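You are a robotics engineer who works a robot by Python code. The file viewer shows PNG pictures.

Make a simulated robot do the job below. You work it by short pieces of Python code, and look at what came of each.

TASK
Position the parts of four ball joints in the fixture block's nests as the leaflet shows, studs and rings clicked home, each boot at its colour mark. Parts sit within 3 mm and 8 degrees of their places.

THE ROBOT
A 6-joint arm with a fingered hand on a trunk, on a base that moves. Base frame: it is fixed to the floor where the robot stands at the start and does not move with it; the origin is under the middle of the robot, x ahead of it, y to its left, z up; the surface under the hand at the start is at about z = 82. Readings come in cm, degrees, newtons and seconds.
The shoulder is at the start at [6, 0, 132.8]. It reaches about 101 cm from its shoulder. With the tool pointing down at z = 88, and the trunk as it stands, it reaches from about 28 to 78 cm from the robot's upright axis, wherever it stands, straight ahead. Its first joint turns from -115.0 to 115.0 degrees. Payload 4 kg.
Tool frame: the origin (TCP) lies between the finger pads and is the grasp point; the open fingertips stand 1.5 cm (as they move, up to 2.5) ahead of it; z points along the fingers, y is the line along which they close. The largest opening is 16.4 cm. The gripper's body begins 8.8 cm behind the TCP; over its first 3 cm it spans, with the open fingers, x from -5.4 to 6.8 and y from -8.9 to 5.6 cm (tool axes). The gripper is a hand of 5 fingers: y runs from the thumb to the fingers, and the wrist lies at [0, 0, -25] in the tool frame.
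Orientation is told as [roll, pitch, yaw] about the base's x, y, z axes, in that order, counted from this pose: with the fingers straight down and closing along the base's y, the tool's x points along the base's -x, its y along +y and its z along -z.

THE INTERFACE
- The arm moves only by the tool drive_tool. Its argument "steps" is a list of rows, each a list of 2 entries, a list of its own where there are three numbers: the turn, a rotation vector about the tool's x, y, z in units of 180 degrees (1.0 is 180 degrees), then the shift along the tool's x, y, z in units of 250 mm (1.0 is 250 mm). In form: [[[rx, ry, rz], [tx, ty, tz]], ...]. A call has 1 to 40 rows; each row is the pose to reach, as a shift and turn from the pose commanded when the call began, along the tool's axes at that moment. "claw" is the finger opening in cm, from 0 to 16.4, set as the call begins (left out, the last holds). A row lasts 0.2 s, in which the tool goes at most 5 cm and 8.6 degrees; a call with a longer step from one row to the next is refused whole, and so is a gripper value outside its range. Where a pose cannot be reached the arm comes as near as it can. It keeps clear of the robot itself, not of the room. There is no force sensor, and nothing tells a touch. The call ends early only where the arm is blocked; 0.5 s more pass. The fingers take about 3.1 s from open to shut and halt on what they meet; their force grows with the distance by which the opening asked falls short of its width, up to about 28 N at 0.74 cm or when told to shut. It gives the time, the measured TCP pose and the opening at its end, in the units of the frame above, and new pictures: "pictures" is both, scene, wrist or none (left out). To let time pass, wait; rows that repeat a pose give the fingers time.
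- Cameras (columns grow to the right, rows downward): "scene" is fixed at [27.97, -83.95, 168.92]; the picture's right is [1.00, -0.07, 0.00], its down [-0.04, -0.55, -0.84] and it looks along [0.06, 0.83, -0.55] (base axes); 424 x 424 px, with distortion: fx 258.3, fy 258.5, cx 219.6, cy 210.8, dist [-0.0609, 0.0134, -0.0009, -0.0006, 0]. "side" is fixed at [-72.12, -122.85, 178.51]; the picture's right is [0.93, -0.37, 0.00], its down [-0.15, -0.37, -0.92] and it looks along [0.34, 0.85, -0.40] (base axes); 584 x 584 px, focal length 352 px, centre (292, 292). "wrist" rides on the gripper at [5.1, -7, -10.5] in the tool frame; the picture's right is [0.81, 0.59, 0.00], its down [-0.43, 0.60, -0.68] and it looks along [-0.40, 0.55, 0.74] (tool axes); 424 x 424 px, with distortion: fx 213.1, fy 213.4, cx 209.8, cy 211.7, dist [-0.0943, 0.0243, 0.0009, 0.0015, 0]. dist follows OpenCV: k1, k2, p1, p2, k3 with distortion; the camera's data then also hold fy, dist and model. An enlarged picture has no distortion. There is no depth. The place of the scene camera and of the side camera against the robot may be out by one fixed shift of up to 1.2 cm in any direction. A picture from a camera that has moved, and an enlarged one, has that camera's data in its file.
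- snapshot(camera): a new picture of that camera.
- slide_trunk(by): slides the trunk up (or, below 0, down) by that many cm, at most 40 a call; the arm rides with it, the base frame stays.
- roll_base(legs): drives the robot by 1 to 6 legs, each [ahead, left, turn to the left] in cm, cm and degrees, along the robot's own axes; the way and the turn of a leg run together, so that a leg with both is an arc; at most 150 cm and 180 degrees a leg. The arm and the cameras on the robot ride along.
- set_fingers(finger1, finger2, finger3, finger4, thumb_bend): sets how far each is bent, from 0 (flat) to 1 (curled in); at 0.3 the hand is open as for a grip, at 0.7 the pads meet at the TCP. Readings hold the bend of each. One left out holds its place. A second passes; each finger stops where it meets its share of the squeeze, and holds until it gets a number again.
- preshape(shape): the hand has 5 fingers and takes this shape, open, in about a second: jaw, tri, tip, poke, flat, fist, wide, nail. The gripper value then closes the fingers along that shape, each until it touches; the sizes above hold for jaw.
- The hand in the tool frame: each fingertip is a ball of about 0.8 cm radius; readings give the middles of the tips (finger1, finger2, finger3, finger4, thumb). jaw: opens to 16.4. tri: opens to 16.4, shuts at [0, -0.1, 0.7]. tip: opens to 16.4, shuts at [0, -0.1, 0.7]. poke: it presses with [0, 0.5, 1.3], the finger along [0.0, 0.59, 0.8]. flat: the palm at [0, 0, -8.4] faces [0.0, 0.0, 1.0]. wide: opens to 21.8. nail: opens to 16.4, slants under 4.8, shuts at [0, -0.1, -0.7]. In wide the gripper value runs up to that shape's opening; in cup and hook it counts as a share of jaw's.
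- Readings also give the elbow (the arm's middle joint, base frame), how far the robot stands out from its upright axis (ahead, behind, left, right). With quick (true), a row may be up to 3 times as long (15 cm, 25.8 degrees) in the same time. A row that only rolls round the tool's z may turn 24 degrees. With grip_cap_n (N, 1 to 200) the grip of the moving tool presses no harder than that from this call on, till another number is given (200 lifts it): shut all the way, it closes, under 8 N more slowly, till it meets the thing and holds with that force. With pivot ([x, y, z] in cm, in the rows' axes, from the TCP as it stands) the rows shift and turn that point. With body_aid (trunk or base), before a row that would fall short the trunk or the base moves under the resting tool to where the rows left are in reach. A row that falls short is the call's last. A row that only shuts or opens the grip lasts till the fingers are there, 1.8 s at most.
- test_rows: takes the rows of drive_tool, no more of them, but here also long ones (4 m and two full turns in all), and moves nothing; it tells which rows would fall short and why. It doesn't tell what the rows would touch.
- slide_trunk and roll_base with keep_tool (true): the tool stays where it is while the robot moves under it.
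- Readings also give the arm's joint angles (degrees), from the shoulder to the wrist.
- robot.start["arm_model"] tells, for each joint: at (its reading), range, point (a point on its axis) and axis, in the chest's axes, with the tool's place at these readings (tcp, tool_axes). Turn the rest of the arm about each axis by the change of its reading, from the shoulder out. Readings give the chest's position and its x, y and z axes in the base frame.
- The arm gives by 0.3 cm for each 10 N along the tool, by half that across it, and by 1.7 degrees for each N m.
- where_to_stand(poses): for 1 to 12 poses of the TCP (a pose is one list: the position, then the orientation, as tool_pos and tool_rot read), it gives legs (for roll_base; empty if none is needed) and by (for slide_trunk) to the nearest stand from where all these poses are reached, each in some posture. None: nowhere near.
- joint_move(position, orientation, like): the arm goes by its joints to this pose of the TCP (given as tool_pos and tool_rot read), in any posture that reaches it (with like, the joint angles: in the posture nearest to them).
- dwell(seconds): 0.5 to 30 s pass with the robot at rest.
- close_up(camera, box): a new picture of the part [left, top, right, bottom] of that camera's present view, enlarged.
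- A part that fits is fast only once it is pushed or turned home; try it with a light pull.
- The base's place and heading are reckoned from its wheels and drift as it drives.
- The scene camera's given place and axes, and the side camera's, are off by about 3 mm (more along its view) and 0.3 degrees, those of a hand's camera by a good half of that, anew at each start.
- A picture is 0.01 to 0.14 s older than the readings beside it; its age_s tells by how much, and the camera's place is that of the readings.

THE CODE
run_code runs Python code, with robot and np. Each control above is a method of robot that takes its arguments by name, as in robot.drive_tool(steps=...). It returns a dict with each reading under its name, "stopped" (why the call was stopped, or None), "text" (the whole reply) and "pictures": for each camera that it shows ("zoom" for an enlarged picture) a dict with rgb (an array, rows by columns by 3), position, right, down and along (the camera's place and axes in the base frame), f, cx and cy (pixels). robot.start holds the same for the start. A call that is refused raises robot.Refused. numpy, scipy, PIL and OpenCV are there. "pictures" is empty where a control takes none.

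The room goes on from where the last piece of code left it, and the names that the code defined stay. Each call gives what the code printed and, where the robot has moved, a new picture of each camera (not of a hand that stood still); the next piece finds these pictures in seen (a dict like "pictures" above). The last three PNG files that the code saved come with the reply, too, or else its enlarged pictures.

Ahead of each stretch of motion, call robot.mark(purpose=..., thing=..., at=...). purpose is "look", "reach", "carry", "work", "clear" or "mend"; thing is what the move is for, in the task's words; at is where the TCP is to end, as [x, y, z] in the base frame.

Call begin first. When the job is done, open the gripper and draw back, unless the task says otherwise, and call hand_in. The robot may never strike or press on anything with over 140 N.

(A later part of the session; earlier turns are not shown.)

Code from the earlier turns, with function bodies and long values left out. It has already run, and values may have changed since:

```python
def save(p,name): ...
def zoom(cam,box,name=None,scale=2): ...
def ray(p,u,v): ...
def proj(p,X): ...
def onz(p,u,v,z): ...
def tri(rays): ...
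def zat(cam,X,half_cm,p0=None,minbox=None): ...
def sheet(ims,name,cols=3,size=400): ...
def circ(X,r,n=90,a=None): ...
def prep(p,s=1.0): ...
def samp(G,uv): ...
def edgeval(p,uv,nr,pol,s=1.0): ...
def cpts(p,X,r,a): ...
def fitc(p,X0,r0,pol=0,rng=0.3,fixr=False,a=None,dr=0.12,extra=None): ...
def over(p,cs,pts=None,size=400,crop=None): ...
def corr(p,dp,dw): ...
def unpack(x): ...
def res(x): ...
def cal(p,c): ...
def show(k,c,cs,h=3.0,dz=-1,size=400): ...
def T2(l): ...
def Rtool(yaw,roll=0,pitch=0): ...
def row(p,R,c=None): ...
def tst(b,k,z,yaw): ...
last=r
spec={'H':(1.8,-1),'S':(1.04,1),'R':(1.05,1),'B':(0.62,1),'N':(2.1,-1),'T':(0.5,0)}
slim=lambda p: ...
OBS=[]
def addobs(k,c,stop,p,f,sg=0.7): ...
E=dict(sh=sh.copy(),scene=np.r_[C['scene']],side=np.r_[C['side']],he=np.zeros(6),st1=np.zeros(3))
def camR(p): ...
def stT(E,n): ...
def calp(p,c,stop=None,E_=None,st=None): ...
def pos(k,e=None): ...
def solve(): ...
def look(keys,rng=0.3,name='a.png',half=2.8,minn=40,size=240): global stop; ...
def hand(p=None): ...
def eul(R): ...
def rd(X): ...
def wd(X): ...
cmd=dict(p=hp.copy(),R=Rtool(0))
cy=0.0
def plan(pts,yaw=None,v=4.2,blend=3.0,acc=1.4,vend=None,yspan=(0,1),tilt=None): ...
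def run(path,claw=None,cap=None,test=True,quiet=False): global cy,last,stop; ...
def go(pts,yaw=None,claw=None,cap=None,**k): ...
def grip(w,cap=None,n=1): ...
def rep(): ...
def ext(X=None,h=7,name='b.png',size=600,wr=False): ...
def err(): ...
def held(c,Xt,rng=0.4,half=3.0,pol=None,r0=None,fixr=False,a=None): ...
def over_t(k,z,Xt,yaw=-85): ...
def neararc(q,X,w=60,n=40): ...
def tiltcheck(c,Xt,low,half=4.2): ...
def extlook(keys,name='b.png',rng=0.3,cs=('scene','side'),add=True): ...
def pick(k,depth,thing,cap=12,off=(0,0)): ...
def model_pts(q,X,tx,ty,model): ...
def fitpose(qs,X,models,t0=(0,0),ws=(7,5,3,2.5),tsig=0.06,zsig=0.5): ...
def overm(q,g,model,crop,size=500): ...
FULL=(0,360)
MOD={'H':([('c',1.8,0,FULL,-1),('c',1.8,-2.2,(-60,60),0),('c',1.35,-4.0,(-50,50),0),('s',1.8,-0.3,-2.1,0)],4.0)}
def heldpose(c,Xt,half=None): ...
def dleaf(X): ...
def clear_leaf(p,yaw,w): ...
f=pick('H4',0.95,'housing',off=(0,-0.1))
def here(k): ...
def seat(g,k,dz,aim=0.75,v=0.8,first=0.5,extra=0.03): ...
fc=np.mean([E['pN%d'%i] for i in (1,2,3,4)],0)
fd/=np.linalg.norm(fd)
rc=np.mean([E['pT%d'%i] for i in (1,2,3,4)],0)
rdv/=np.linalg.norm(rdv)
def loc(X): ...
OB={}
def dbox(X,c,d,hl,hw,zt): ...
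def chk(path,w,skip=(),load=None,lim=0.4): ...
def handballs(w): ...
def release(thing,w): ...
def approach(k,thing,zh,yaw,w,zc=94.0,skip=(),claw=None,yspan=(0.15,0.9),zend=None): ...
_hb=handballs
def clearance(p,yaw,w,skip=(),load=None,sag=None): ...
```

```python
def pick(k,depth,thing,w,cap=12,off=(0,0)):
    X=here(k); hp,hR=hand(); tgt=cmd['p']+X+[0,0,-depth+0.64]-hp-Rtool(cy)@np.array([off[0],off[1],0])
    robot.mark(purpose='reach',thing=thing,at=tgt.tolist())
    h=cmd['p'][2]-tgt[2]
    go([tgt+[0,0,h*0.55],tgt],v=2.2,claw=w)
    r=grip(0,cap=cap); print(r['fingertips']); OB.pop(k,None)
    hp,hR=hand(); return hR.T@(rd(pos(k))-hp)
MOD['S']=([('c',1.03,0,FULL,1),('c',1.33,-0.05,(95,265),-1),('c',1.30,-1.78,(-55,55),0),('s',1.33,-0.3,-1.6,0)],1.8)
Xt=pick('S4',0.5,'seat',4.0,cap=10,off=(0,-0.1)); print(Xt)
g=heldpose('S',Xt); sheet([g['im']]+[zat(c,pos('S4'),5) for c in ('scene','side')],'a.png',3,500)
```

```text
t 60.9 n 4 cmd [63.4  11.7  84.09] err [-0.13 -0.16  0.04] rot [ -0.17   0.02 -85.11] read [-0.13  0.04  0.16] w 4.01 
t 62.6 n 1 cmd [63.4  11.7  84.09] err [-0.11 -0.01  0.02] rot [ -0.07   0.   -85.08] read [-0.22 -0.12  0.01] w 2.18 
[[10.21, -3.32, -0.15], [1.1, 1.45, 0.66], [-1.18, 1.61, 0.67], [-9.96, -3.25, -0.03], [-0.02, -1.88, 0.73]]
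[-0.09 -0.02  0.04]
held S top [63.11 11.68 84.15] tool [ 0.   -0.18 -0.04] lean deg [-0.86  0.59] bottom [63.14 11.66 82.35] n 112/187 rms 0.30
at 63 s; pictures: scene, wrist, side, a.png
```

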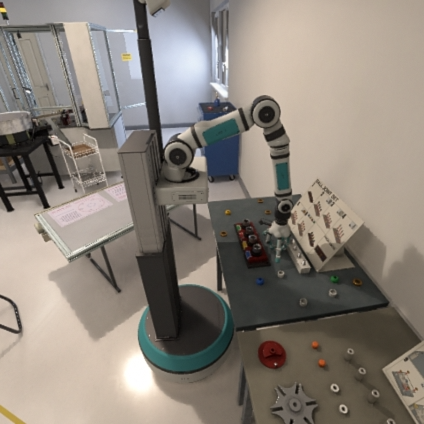

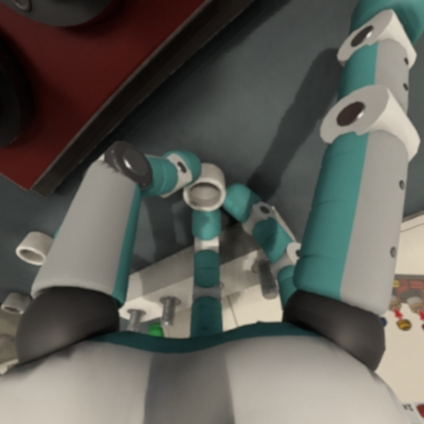

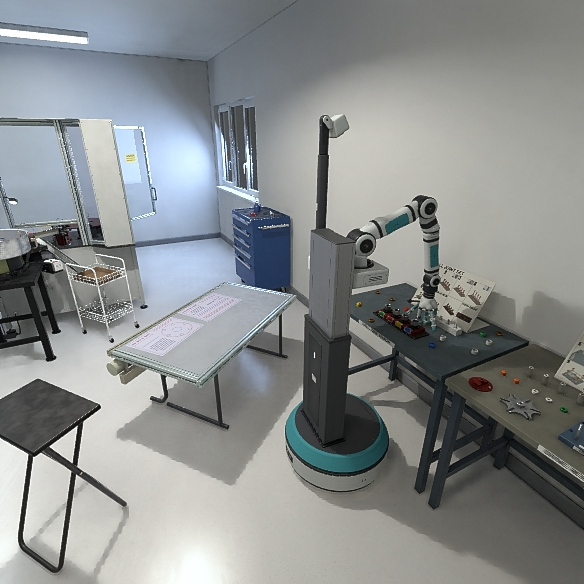

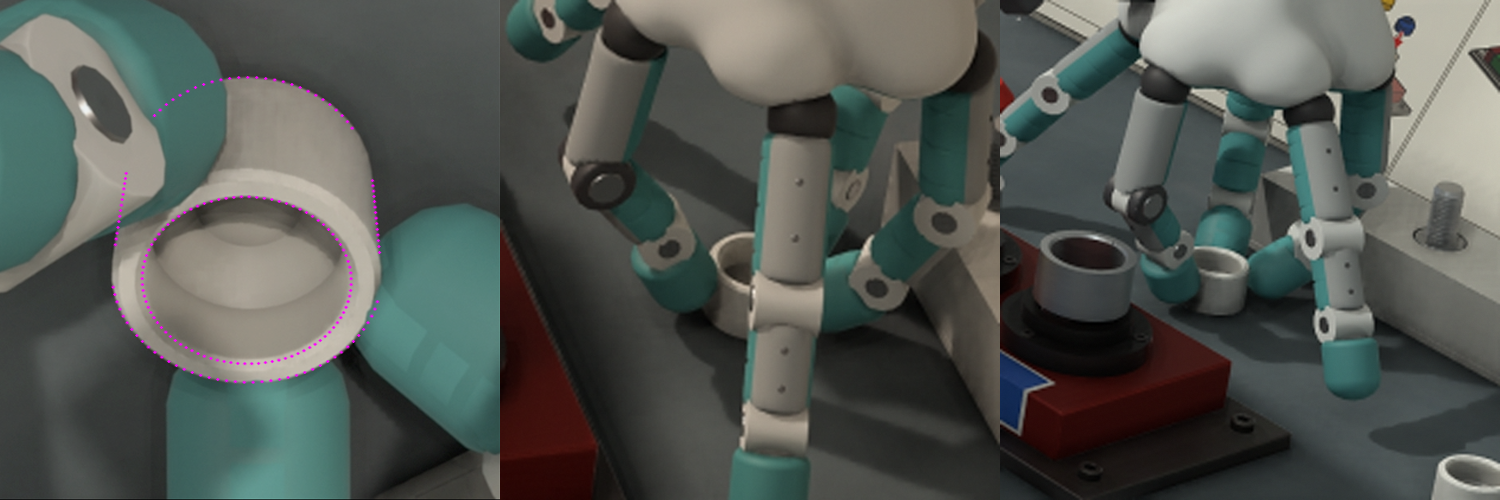

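```python
def carry(k,thing,Xt,zh,w,load,zc=94.0,yaw=-85,skip=(),yspan=(0.15,0.85),zend=None,lim=0.2):
    t=over_t(k,zh,Xt,yaw)+[0.08,0.05,0]; p=cmd['p'].copy()
    path=chk(plan([[p[0],p[1],zc],[t[0],t[1],max(zc,zh+2)],t],yaw,yspan=yspan),w,skip,load,lim)
    robot.mark(purpose='carry',thing=thing,at=[t[0],t[1],zend or zh-1.3]); return run(path)
Xt=g['tool']
carry('G4','seat',Xt,91.6,2.5,(1.3,1.8),zc=93.5)
def lookarc(k,arc,rng=0.25,r0=None,pol=None,half=2.6):
    """fit the part of the rim of k that the held thing leaves in view; arc in degrees from the camera's side"""
    p0=robot.snapshot(camera='wrist')['pictures']['wrist']; q0=calp(p0,'wrist',None,st=0); X=rd(pos(k) if isinstance(k,str) else k)
    q=calp(zat('wrist',X,half,q0),'wrist',None,st=0); d=q['position']-X; a=np.arctan2(d[1],d[0])+np.radians(np.linspace(arc[0],arc[1],60))
    f=fitc(q,X,r0 or E['c'+k[0]][1],spec[k[0]][1] if pol is None else pol,rng=rng,fixr=True,a=a); f['im']=over(q,[(f['X'],f['r'])],f['pts'][::3],size=500,crop=(X,half))
    print('target seen at',f['X'],'off',f['X'][:2]-X[:2],'n',f['n'],'rms %.2f'%f['rms']); return f
f=lookarc('G4',(-100,100)); look(['G3','Br'],name=None); solve(); print(here('G4'))
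g=heldpose('S',Xt); sheet([g['im'],f['im'],zat('side',pos('G4'),4)],'a.png',3,500)
```

```text
least clearance (0.1, 'G4') at 10 of 11
Traceback (most recent call last):
  File "code40", line 7, in <module>
    carry('G4','seat',Xt,91.6,2.5,(1.3,1.8),zc=93.5)
    ~~~~~^^^^^^^^^^^^^^^^^^^^^^^^^^^^^^^^^^^^^^^^^^^
  File "code40", line 4, in carry
    path=chk(plan([[p[0],p[1],zc],[t[0],t[1],max(zc,zh+2)],t],yaw,yspan=yspan),w,skip,load,lim)
  File "code34", line 19, in chk
    print('least clearance',min(c),'at',c.index(min(c))//3,'of',len(path)); assert min(c)[0]>=lim; return path
                                                                                   ^^^^^^^^^^^^^^
AssertionError
at 63 s; pictures: none, as the robot has not moved
```

```python
carry('G4','seat',Xt,91.6,2.5,(1.3,1.8),zc=93.5,skip=['G4'])
def lookarc(k,arc,rng=0.25,r0=None,pol=None,half=2.6):
    """fit the part of the rim of k that the held thing leaves in view; arc in degrees from the camera's side"""
    p0=robot.snapshot(camera='wrist')['pictures']['wrist']; q0=calp(p0,'wrist',None,st=0); X=rd(pos(k) if isinstance(k,str) else k)
    q=calp(zat('wrist',X,half,q0),'wrist',None,st=0); d=q['position']-X; a=np.arctan2(d[1],d[0])+np.radians(np.linspace(arc[0],arc[1],60))
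    f=fitc(q,X,r0 or E['c'+k[0]][1],spec[k[0]][1] if pol is None else pol,rng=rng,fixr=True,a=a); f['im']=over(q,[(f['X'],f['r'])],f['pts'][::3],size=500,crop=(X,half))
    print('target seen at',f['X'],'off',f['X'][:2]-X[:2],'n',f['n'],'rms %.2f'%f['rms']); return f
f=lookarc('G4',(-100,100)); look(['G3','R1'],name=None); solve(); print(here('G4'))
g=heldpose('S',Xt); sheet([g['im'],f['im'],zat('side',pos('G4'),4)],'a.png',3,500)
```

```text
least clearance (0.8, 'rack') at 0 of 11
t 65.2 n 11 cmd [50.23 27.8  91.6 ] err [ 0.08 -0.05  0.28] rot [ -0.06  -0.15 -84.98] read [-0.19 -0.17 -0.17] w 2.28 
target seen at [50.03 27.79 89.24] off [0.06 0.06] n 36 rms 0.26
G3 d [ 0.07 -0.02] r 1.823 n 46 
R1 d [-0.01  0.04] r 1.076 n 54 
[49.99 27.78 89.31]
held S top [50.1  27.75 91.96] tool [ 0.02 -0.21 -0.08] lean deg [-2.67  1.85] bottom [50.18 27.7  90.16] n 105/187 rms 0.39
at 65 s; pictures: scene, wrist, side, a.png
```

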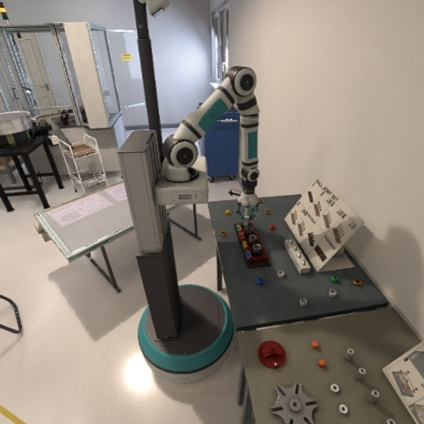

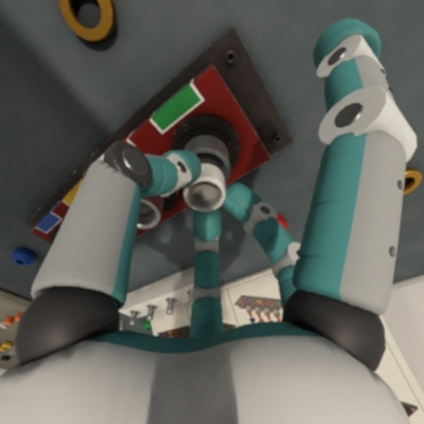

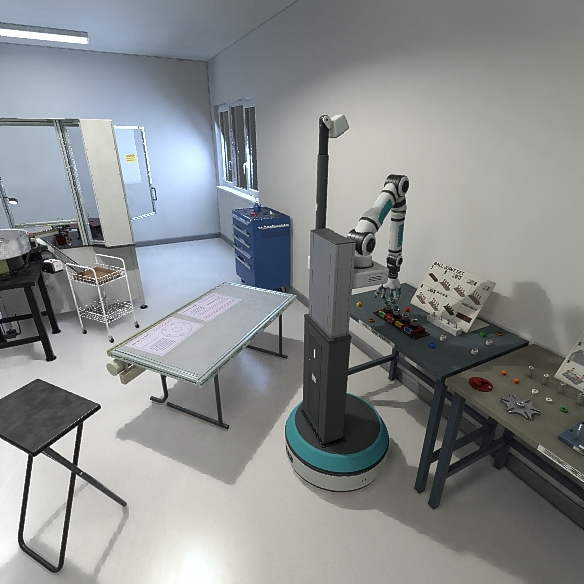

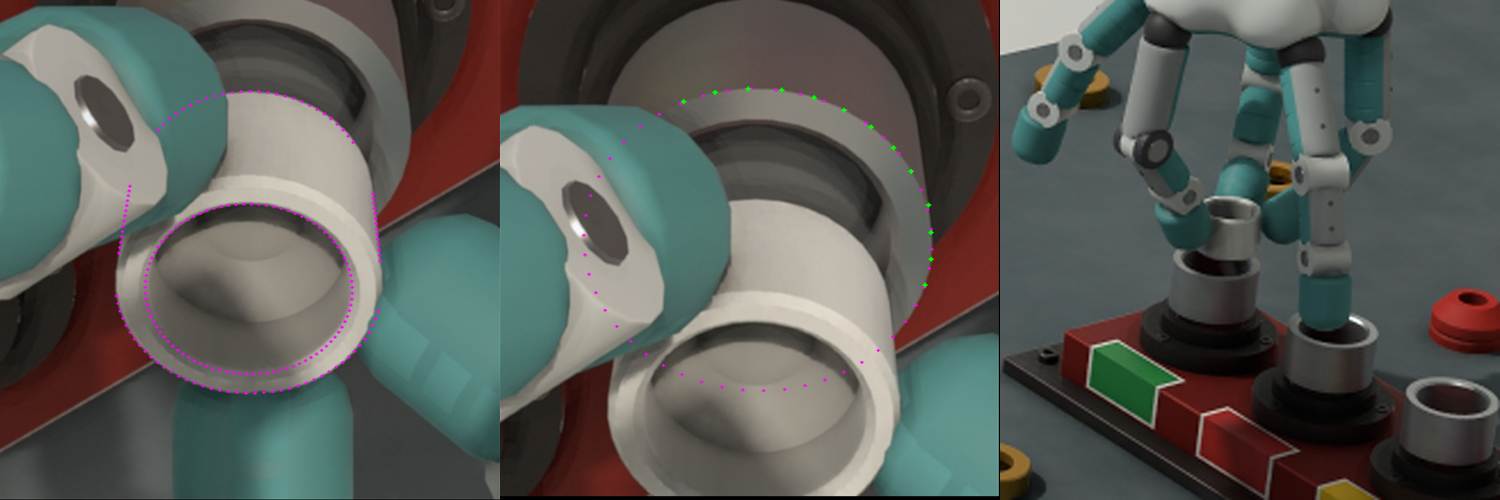

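```python
MOD['S']=([('c',1.03,0,FULL,1),('c',1.33,-0.05,(95,265),-1),('c',1.27,-1.78,(-25,60),0),('s',1.33,-0.3,-1.6,0)],1.8)
g=heldpose('S',Xt)
T=f['X']; d=np.r_[T[:2]-(0.25*g['X']+0.75*g['bot'])[:2],0]; hp,hR=hand(); dz=(89.24+0.78+0.68-0.03)-hp[2]; print(d,dz)
p=cmd['p'].copy(); go([p+d+[0,0,-0.5],p+d+[0,0,dz]],v=0.5,blend=0.2)
f=lookarc('G4',(-60,100)); g=heldpose('S',Xt); sheet([g['im'],zat('scene',pos('G4'),4),zat('side',pos('G4'),4)],'a.png',3,500)
```

```text
held S top [50.07 27.78 92.  ] tool [ 0.05 -0.23 -0.12] lean deg [-1.97  2.12] bottom [50.14 27.71 90.2 ] n 94/181 rms 0.50
[-0.09  0.06  0.  ] -1.2059836118561265
t 66.4 n 4 cmd [50.14 27.86 90.39] err [-0.01  0.09  0.26] rot [  0.13  -0.11 -84.96] read [-0.1  -0.05 -0.12] w 2.19 
target seen at [50.13 27.76 89.25] off [0.15 0.02] n 27 rms 0.21
held S top [49.97 27.86 90.68] tool [-0.07 -0.17 -0.02] lean deg [-2.2   0.76] bottom [50.04 27.84 88.88] n 93/181 rms 0.41
at 66 s; pictures: scene, wrist, side, a.png
```

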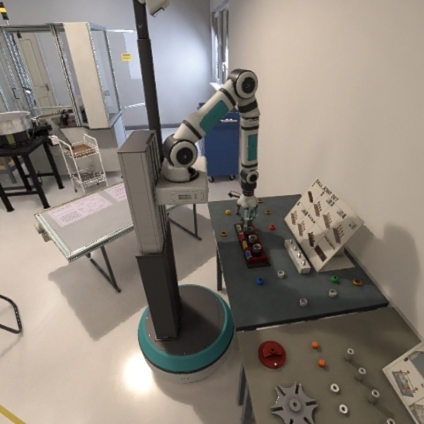

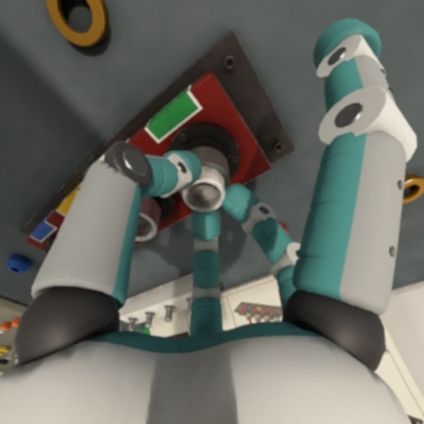

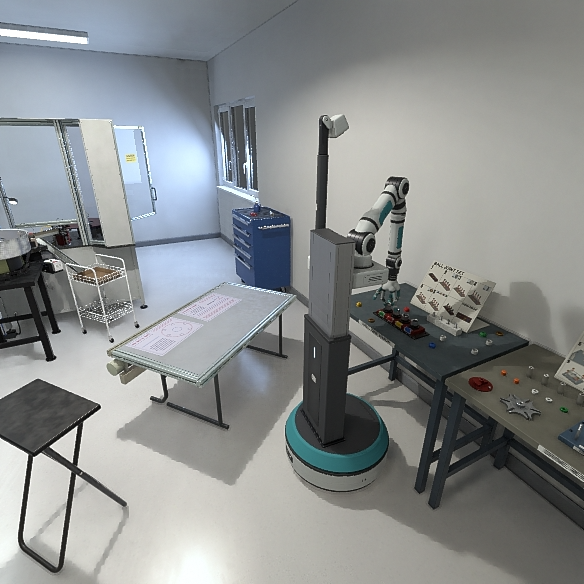

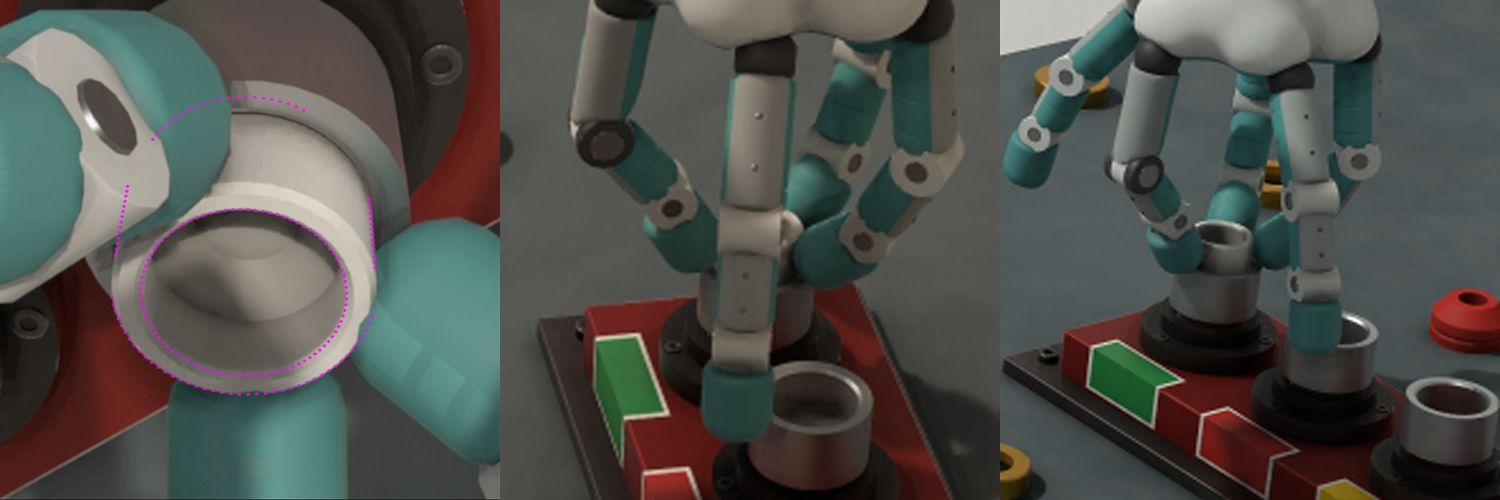

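```python
release('seat',4.1)
f=lookarc('G4',(-60,110)); hp,hR=hand()
def seatcheck(k):
    p0=robot.snapshot(camera='wrist')['pictures']['wrist']; q0=calp(p0,'wrist',None,st=0); X=rd(pos(k)); q=calp(zat('wrist',X,2.8,q0),'wrist',None,st=0)
    G=fitc(q,X,1.8,-1,rng=0.25,fixr=True); best=None
    for dz in (0.3,0.6,0.9,1.2,1.5):
        f=fitc(q,G['X']+[0,0,dz],1.03,1,rng=0.2,dr=0.03)
        if best is None or f['n']>best['n']: best=f
    o,d=ray(q,*proj(q,best['X'])); t=((G['X']-o)[:2]@d[:2])/(d[:2]@d[:2]); S=o+t*d
    print('housing',G['X'],G['n'],'seat top above housing %.2f'%(S[2]-G['X'][2]),'side',S[:2]-G['X'][:2],'n',best['n']); return over(q,[(G['X'],1.8),(best['X'],best['r'])],size=500,crop=(X,2.8))
sheet([seatcheck('G4'),zat('scene',pos('G4'),4),zat('side',pos('G4'),4)],'a.png',3,500)
```

```text
t 68.2 n 1 cmd [50.14 27.86 90.39] err [-0.04  0.06  0.01] rot [ -0.04  -0.14 -85.  ] read [-0.16 -0.01 -0.06] w 4.09 
target seen at [50.01 27.73 89.25] off [ 0.03 -0.01] n 49 rms 0.26
housing [50.   27.73 89.25] 75 seat top above housing 0.38 side [-0.02 -0.03] n 84
at 68 s; pictures: scene, wrist, side, a.png
```

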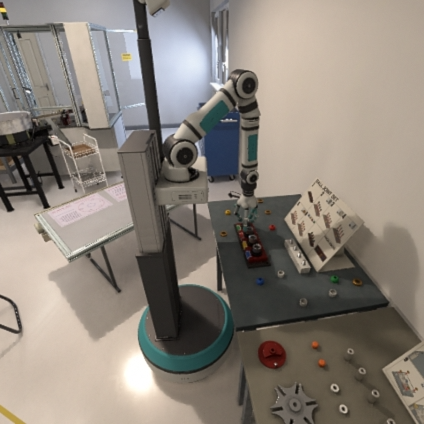

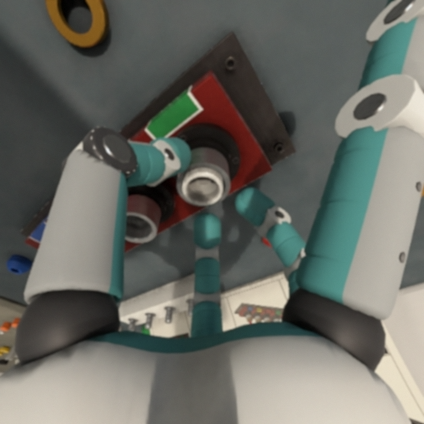

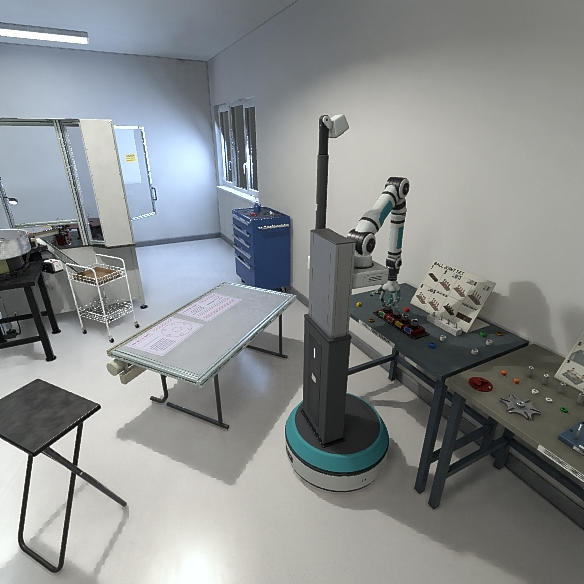

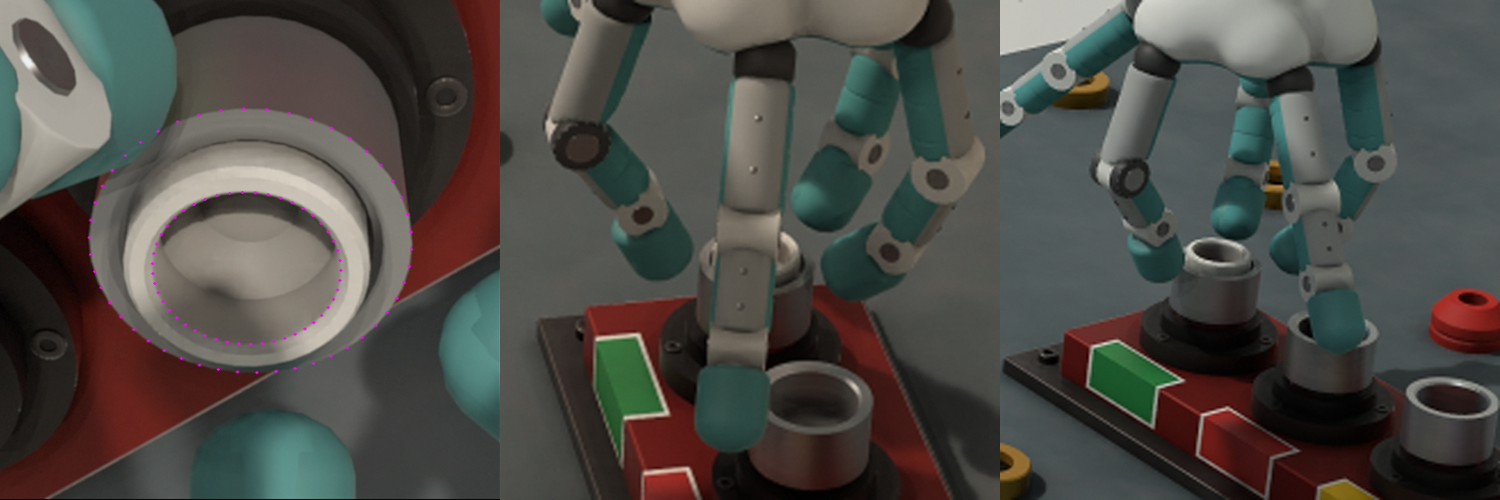

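```python
OB['G4']=[(*E['pN4'],1.8,86,89.25),(*E['pN4'],1.35,86,89.65)]
approach('S3','seat',87.3,-113,4.1,zc=93.3,skip=['G4'])
look(['S3'],rng=0.25); solve()
Xt=pick('S3',0.36,'seat',None,cap=10,off=(0,-0.1)); g=heldpose('S',Xt); Xt=g['tool']; im0=g['im']
assert 1.9<last['width']<2.9 and abs(Xt[:2]).max()<0.6
carry('G3','seat',Xt,91.6,2.5,(1.3,1.8),zc=93.5,skip=['G3'])
f=lookarc('G3',(-60,100)); look(['G2','G4'],name=None); solve(); print(here('G3'))
g=heldpose('S',Xt); sheet([im0,g['im'],f['im']],'b.png',3,500)
```

```text
least clearance (1.9, 'G1') at 7 of 13
t 72.1 n 13 cmd [60.98 -5.43 87.3 ] err [ 0.01 -0.04  0.04] rot [  -0.16   -0.05 -113.08] read [-0.19 -0.07  0.1 ] w 4.09 
S3 d [0.06 0.09] r 1.023 n 69 
t 73.3 n 4 cmd [60.99 -5.43 84.29] err [-0.28 -0.06  0.17] rot [  -0.17   -0.14 -113.17] read [-0.14 -0.06 -0.07] w 4.09 
t 75.0 n 1 cmd [60.99 -5.43 84.29] err [-0.26 -0.07  0.2 ] rot [  -0.12   -0.14 -113.17] read [-0.14 -0.07 -0.08] w 2.12 
[[10.17, -3.34, -0.18], [1.15, 1.62, 0.68], [-1.22, 1.61, 0.5], [-10.07, -3.36, -0.09], [-0.06, -1.63, 0.73]]
held S top [60.81 -5.52 84.11] tool [0.01 0.08 0.37] lean deg [-0.03 -0.18] bottom [60.81 -5.51 82.31] n 89/181 rms 0.40
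least clearance (1.3, 'G4') at 11 of 12
t 77.9 n 12 cmd [50.65 20.71 91.6 ] err [-0.09  0.37 -0.03] rot [  0.16  -0.25 -84.96] read [-0.1  -0.1  -0.07] w 2.13 
target seen at [50.62 20.78 89.25] off [-0.03  0.1 ] n 24 rms 0.24
G2 d [-0.03  0.12] r 1.807 n 38 REJ
G4 d [0.   0.05] r 1.792 n 74 
[50.66 20.71 89.22]
held S top [50.64 21.14 91.23] tool [0.05 0.09 0.34] lean deg [1.06 1.01] bottom [50.61 21.11 89.43] n 90/181 rms 0.42
at 78 s; pictures: scene, wrist, side, a.png, b.png
```

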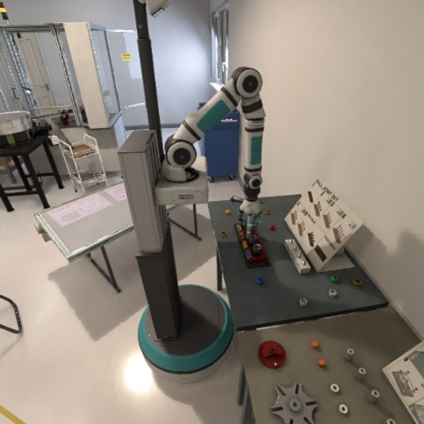

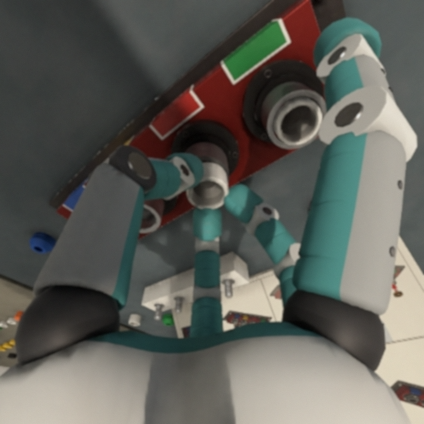

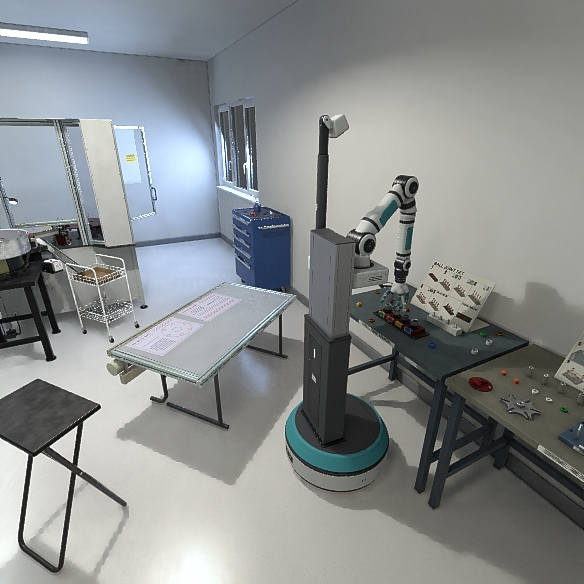

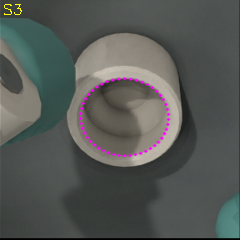

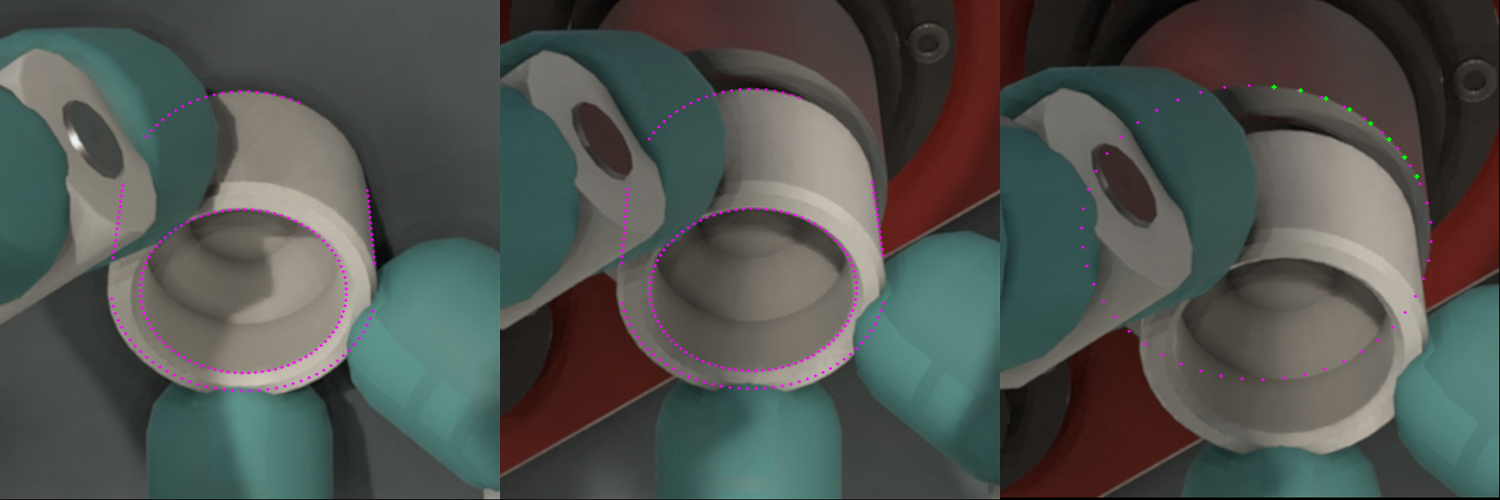

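```python
def heldpose(c,Xt,half=None,model=None,zs=(-0.4,-0.2,0,0.2)):
    m0,L=MOD[c]; model=model or m0; p0=robot.snapshot(camera='wrist')['pictures']['wrist']; hp,hR=hand(p0); q0=calp(p0,'wrist',None,st=0)
    X=hp+hR@np.asarray(Xt,float); M=X-[0,0,L*0.4]; half=half or max(2.4,L*0.8)
    q=calp(zat('wrist',M,half,q0),'wrist',None,st=0); m=model[0]; G=[]
    for dz in zs:
        f=fitc(q,X-[0,0,dz],m[1],m[4],rng=0.4,fixr=True)
        G.append(fitpose([q],f['X'],[model],ws=(8,5,3,2.5)))
    g=max(G,key=lambda g:g['n']); g['tool']=hR.T@(g['X']-hp); g['bot']=g['X']-g['ax']*L; g['im']=overm(q,g,model,(M,half)); g['q']=q
    print('held',c,'top',g['X'],'tool',g['tool'],'lean deg',np.degrees(g['ax'][:2]),'bottom',g['bot'],'n %d/%d rms %.2f'%(g['n'],g['N'],g['rms']),[h['n'] for h in G])
    return g
MOD['S']=([('c',1.03,0,FULL,0),('c',1.33,-0.07,(90,270),0),('c',1.27,-1.78,(-70,15),0),('s',1.33,-0.3,-1.6,0)],1.8)
g=heldpose('S',Xt); sheet([g['im'],zat('side',pos('G3')+[0,0,1],3)],'b.png',2,700)
```

```text
held S top [50.64 21.13 91.22] tool [0.04 0.08 0.35] lean deg [0.89 0.61] bottom [50.61 21.11 89.42] n 91/184 rms 0.42 [76, 91, 90, 89]
at 78 s; pictures: b.png
```

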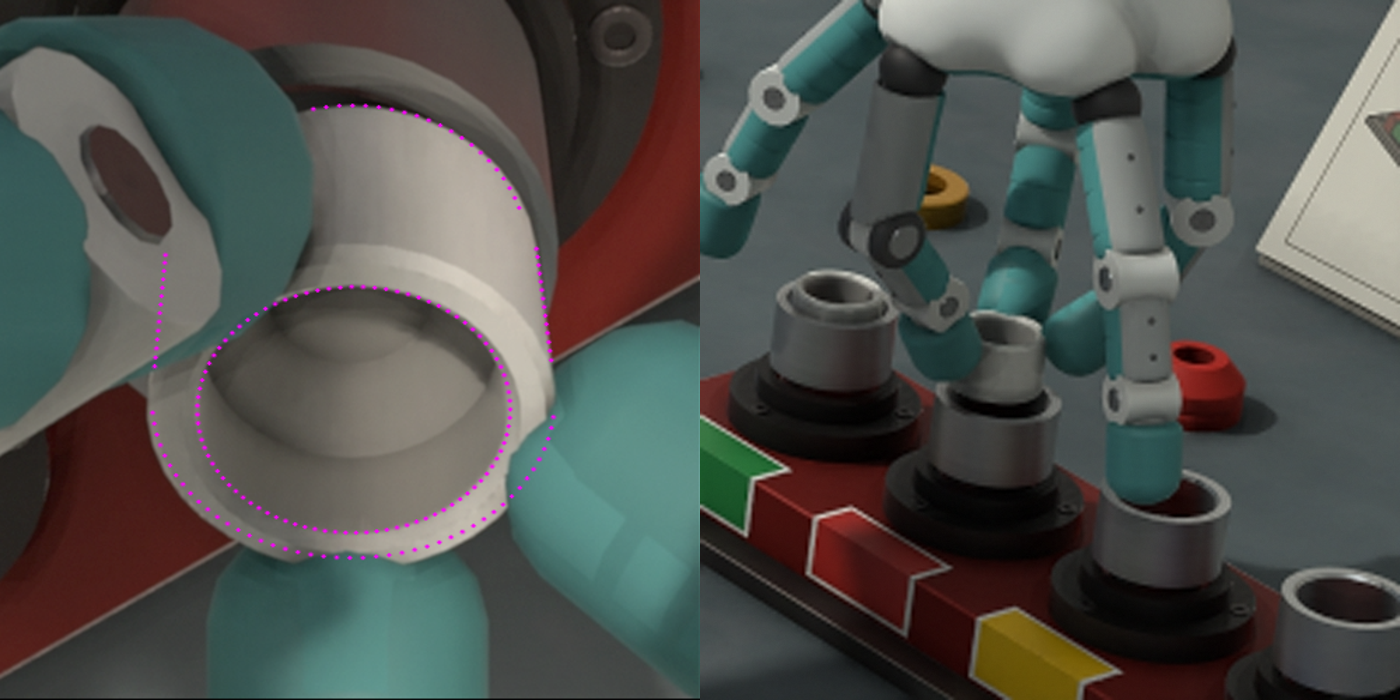

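```python
MOD['S']=([('c',1.03,0,FULL,0),('c',1.36,-0.07,(90,270),0),('c',1.28,-1.78,(-70,15),0),('s',1.35,-0.3,-1.6,0)],1.8)
def offs(c,k,Xt,aim=0.75):
    f=lookarc(k,(-110,20)); g=heldpose(c,Xt); T=f['X'] if f['n']>=18 else rd(pos(k))
    d=T[:2]-((1-aim)*g['X']+aim*g['bot'])[:2]; print('need',d,'gap %.2f'%(g['bot'][2]-T[2])); return d,g,f
p=cmd['p'].copy(); go([p+[0.02,-0.26,0]],v=0.5)
d,g,f=offs('S','G3',Xt); sheet([g['im'],f['im']],'b.png',2,500)
def lowerseat(d):
    hp,hR=hand(); dz=(89.24+0.78+0.66)-hp[2]; p=cmd['p'].copy(); d=np.r_[d,0]
    go([p+d+[0,0,min(-0.1,dz*0.15)],p+d+[0,0,dz]],v=0.5,blend=0.1)
if np.linalg.norm(d)<0.16:
    lowerseat(d*0.8); d,g,f=offs('S','G3',Xt); sheet([g['im'],zat('side',pos('G3')+[0,0,1],3)],'c.png',2,500)
```

```text
t 79.2 n 2 cmd [50.67 20.45 91.6 ] err [ 0.    0.07 -0.08] rot [ -0.05  -0.1  -85.03] read [-0.26 -0.15  0.06] w 2.13 
target seen at [50.65 20.72 89.24] off [-0.    0.03] n 57 rms 0.27
held S top [50.76 20.55 91.16] tool [0.02 0.09 0.36] lean deg [0.79 0.73] bottom [50.74 20.53 89.36] n 101/184 rms 0.42 [101, 96, 100, 99]
need [-0.09  0.18] gap 0.12
at 79 s; pictures: scene, wrist, side, b.png
```

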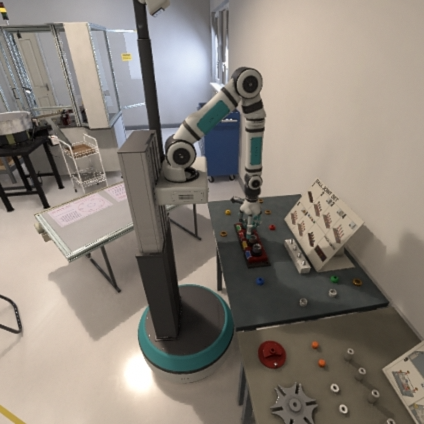

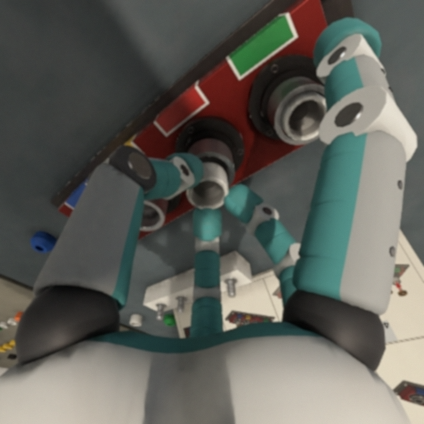

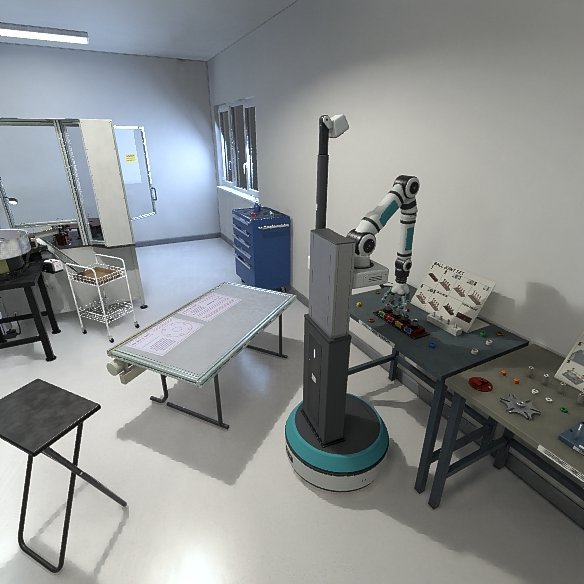

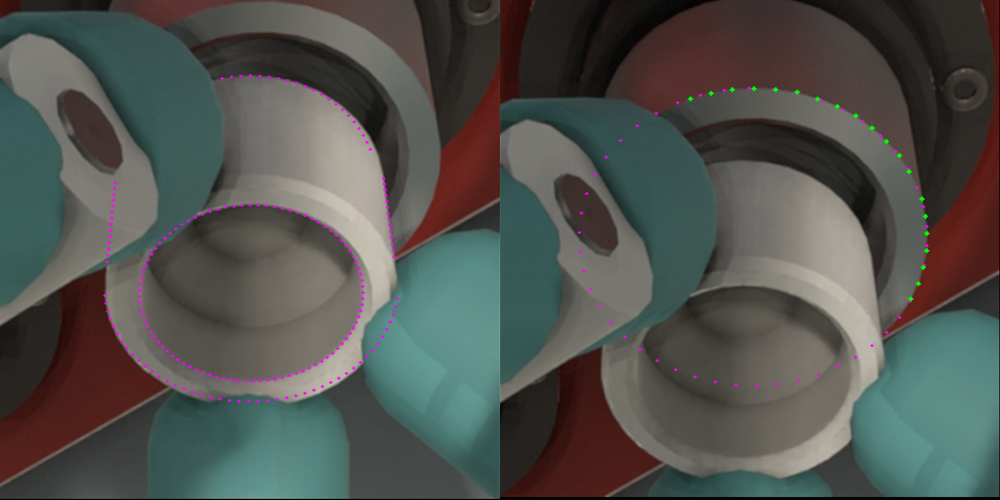

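```python
hp,hR=hand(); dz=(89.24+0.78+0.66)-hp[2]-0.1; p=cmd['p'].copy(); d=np.array([-0.07,0.18,0])
run([(p+d,cy),(p+d+[0,0,-0.1],cy),(p+d+[0,0,dz*0.4],cy),(p+d+[0,0,dz*0.75],cy),(p+d+[0,0,dz],cy)])
d,g,f=offs('S','G3',Xt); sheet([g['im'],zat('side',pos('G3')+[0,0,1],3)],'c.png',2,500)
```

```text
t 80.6 n 5 cmd [50.6  20.63 90.66] err [-0.18 -0.05  0.06] rot [  0.1   -0.1  -84.98] read [-0.11 -0.04  0.02] w 2.12 
target seen at [50.55 20.65 89.24] off [-0.1  -0.04] n 39 rms 0.23
held S top [50.49 20.62 90.36] tool [0.03 0.07 0.36] lean deg [-1.43 -0.25] bottom [50.53 20.63 88.56] n 99/184 rms 0.37 [98, 97, 97, 99]
need [0.03 0.02] gap -0.68
at 81 s; pictures: scene, wrist, side, c.png
```

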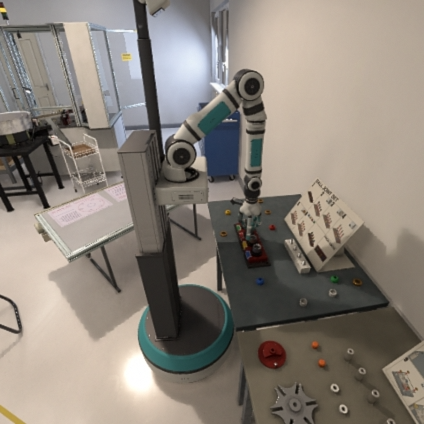

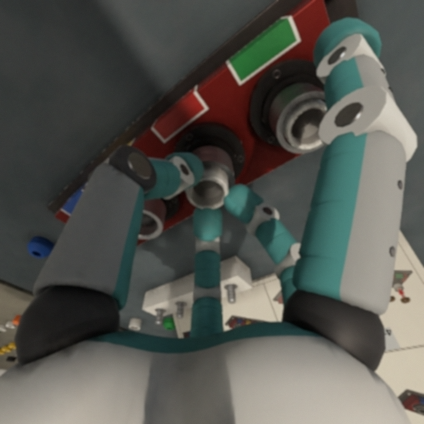

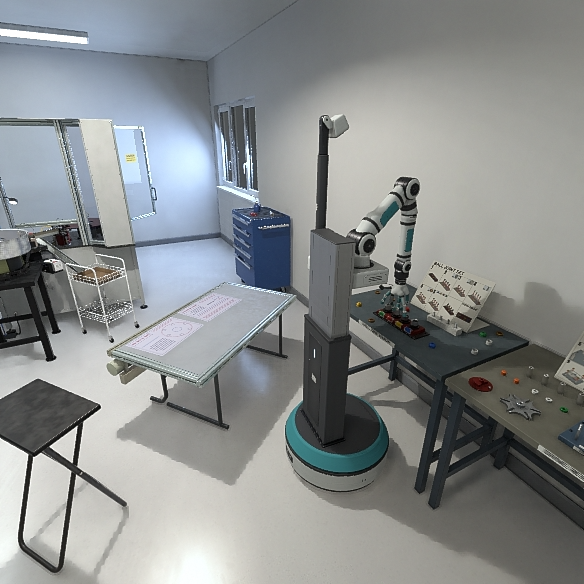

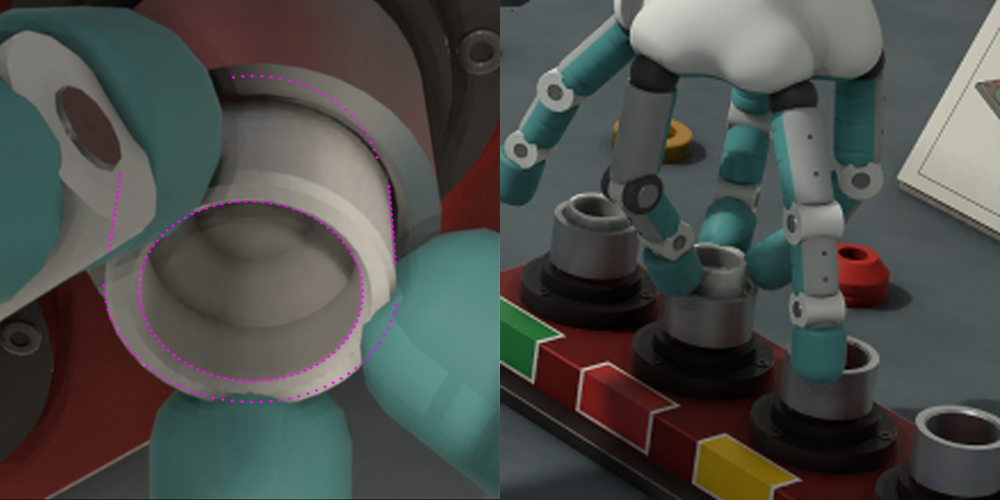

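```python
def plan(pts,yaw=None,v=4.2,blend=3.0,acc=1.4,dec=0.65,yspan=(0,1)):
    Pn=[cmd['p']]+[np.asarray(q,float) for q in pts]; dense=[Pn[0]]
    for i in range(1,len(Pn)-1):
        a,b,c=Pn[i-1],Pn[i],Pn[i+1]; la,lc=np.linalg.norm(b-a),np.linalg.norm(c-b)
        ra=min(blend,la*(0.5 if i>1 else 0.6)); rc_=min(blend,lc*(0.5 if i<len(Pn)-2 else 0.6))
        s=b+(a-b)/la*ra; e=b+(c-b)/lc*rc_
        for t in np.linspace(0,1,12): dense.append((1-t)**2*s+2*t*(1-t)*b+t*t*e)
    dense.append(Pn[-1]); dense=np.array(dense)
    S=np.r_[0,np.cumsum(np.linalg.norm(np.diff(dense,axis=0),axis=1))]; L=max(S[-1],1e-6)
    y1=cy if yaw is None else yaw; dy=y1-cy; vm=v
    if abs(dy)>0.5: vm=min(v,8.0*L*(yspan[1]-yspan[0])/abs(dy))
    s=np.linspace(0,L,400); a_=min(acc,max(vm/2,0.05)); d_=min(dec,a_)
    vs=np.minimum.reduce([np.full(400,vm),np.sqrt(2*a_*s+0.02*a_),np.sqrt(2*d_*(L-s)+0.02*d_)])
    t=np.r_[0,np.cumsum(np.diff(s)/((vs[1:]+vs[:-1])/2))]; n=max(1,int(np.ceil(t[-1])))
    out=[]
    for q in np.interp(np.arange(1,n+1)*t[-1]/n,t,s):
        f=np.clip((q/L-yspan[0])/(yspan[1]-yspan[0]),0,1)
        out.append((np.array([np.interp(q,S,dense[:,j]) for j in range(3)]),cy+dy*f))
    return out
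release('seat',4.1); im1=seatcheck('G3'); sheet([im1],'c.png',1,400)
OB['G3']=[(*E['pN3'],1.8,86,89.25),(*E['pN3'],1.35,86,89.65)]
def fetchseat(k,yaw,G,skip):
    approach(k,'seat',87.3,yaw,4.1,zc=93.3,skip=skip)
    look([k],rng=0.25); solve()
    Xt=pick(k,0.42,'seat',None,cap=10,off=(0,0)); g=heldpose('S',Xt); Xt=g['tool']; im0=g['im']
    assert 1.8<last['width']<2.9 and abs(Xt[:2]).max()<0.6
    carry(G,'seat',Xt,89.24+0.55+1.8+Xt[2],2.5,(1.3,1.8),zc=94,skip=[G])
    d,g,f=offs('S',G,Xt); sheet([im0,g['im'],f['im']],'b.png',3,500); return Xt,d,g,f
Xt,d,g,f=fetchseat('S1',-85,'G2',['G3'])
```

```text
t 82.3 n 1 cmd [50.6  20.63 90.66] err [-0.18 -0.06  0.05] rot [  0.09  -0.1  -84.99] read [-0.11 -0.05  0.02] w 4.04 
housing [50.56 20.66 89.24] 85 seat top above housing 0.39 side [-0.   -0.01] n 78
least clearance (2.0, 'S1') at 16 of 17
t 86.8 n 17 cmd [ 66.12 -20.9   87.3 ] err [ 0.03 -0.02 -0.03] rot [  0.05   0.04 -84.97] read [-0.19  0.12 -0.09] w 4.01 
S1 d [0.03 0.02] r 1.026 n 69 
t 87.9 n 4 cmd [ 65.97 -20.92  84.32] err [-0.14  0.    0.01] rot [  0.09  -0.03 -85.06] read [-0.01 -0.04  0.04] w 4.01 
t 89.4 n 1 cmd [ 65.97 -20.92  84.32] err [-0.15  0.02  0.01] rot [  0.09  -0.03 -85.06] read [-0.01 -0.04  0.04] w 2.32 
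[[10.53, -3.37, -0.39], [1.07, 1.57, 0.58], [-1.13, 1.41, 0.62], [-10.3, -3.32, -0.31], [0.02, -1.89, 0.6]]
held S top [ 65.72 -20.94  84.12] tool [-0.04 -0.1   0.2 ] lean deg [ 0.78 -0.16] bottom [ 65.7  -20.94  82.32] n 113/184 rms 0.27 [53, 110, 113, 112]
least clearance (1.5, 'G1') at 15 of 16
t 93.6 n 16 cmd [51.41 13.87 91.79] err [ 0.02 -0.03  0.3 ] rot [  0.04  -0.1  -85.02] read [-0.21  0.16 -0.1 ] w 2.3 
target seen at [51.32 13.61 89.24] off [ 0.09 -0.16] n 54 rms 0.24
held S top [51.36 13.78 91.87] tool [-0.05 -0.07  0.23] lean deg [ 0.73 -0.  ] bottom [51.34 13.78 90.07] n 115/184 rms 0.27 [52, 113, 115, 113]
need [-0.03 -0.16] gap 0.82
at 94 s; pictures: scene, wrist, side, c.png, a.png, b.png
```

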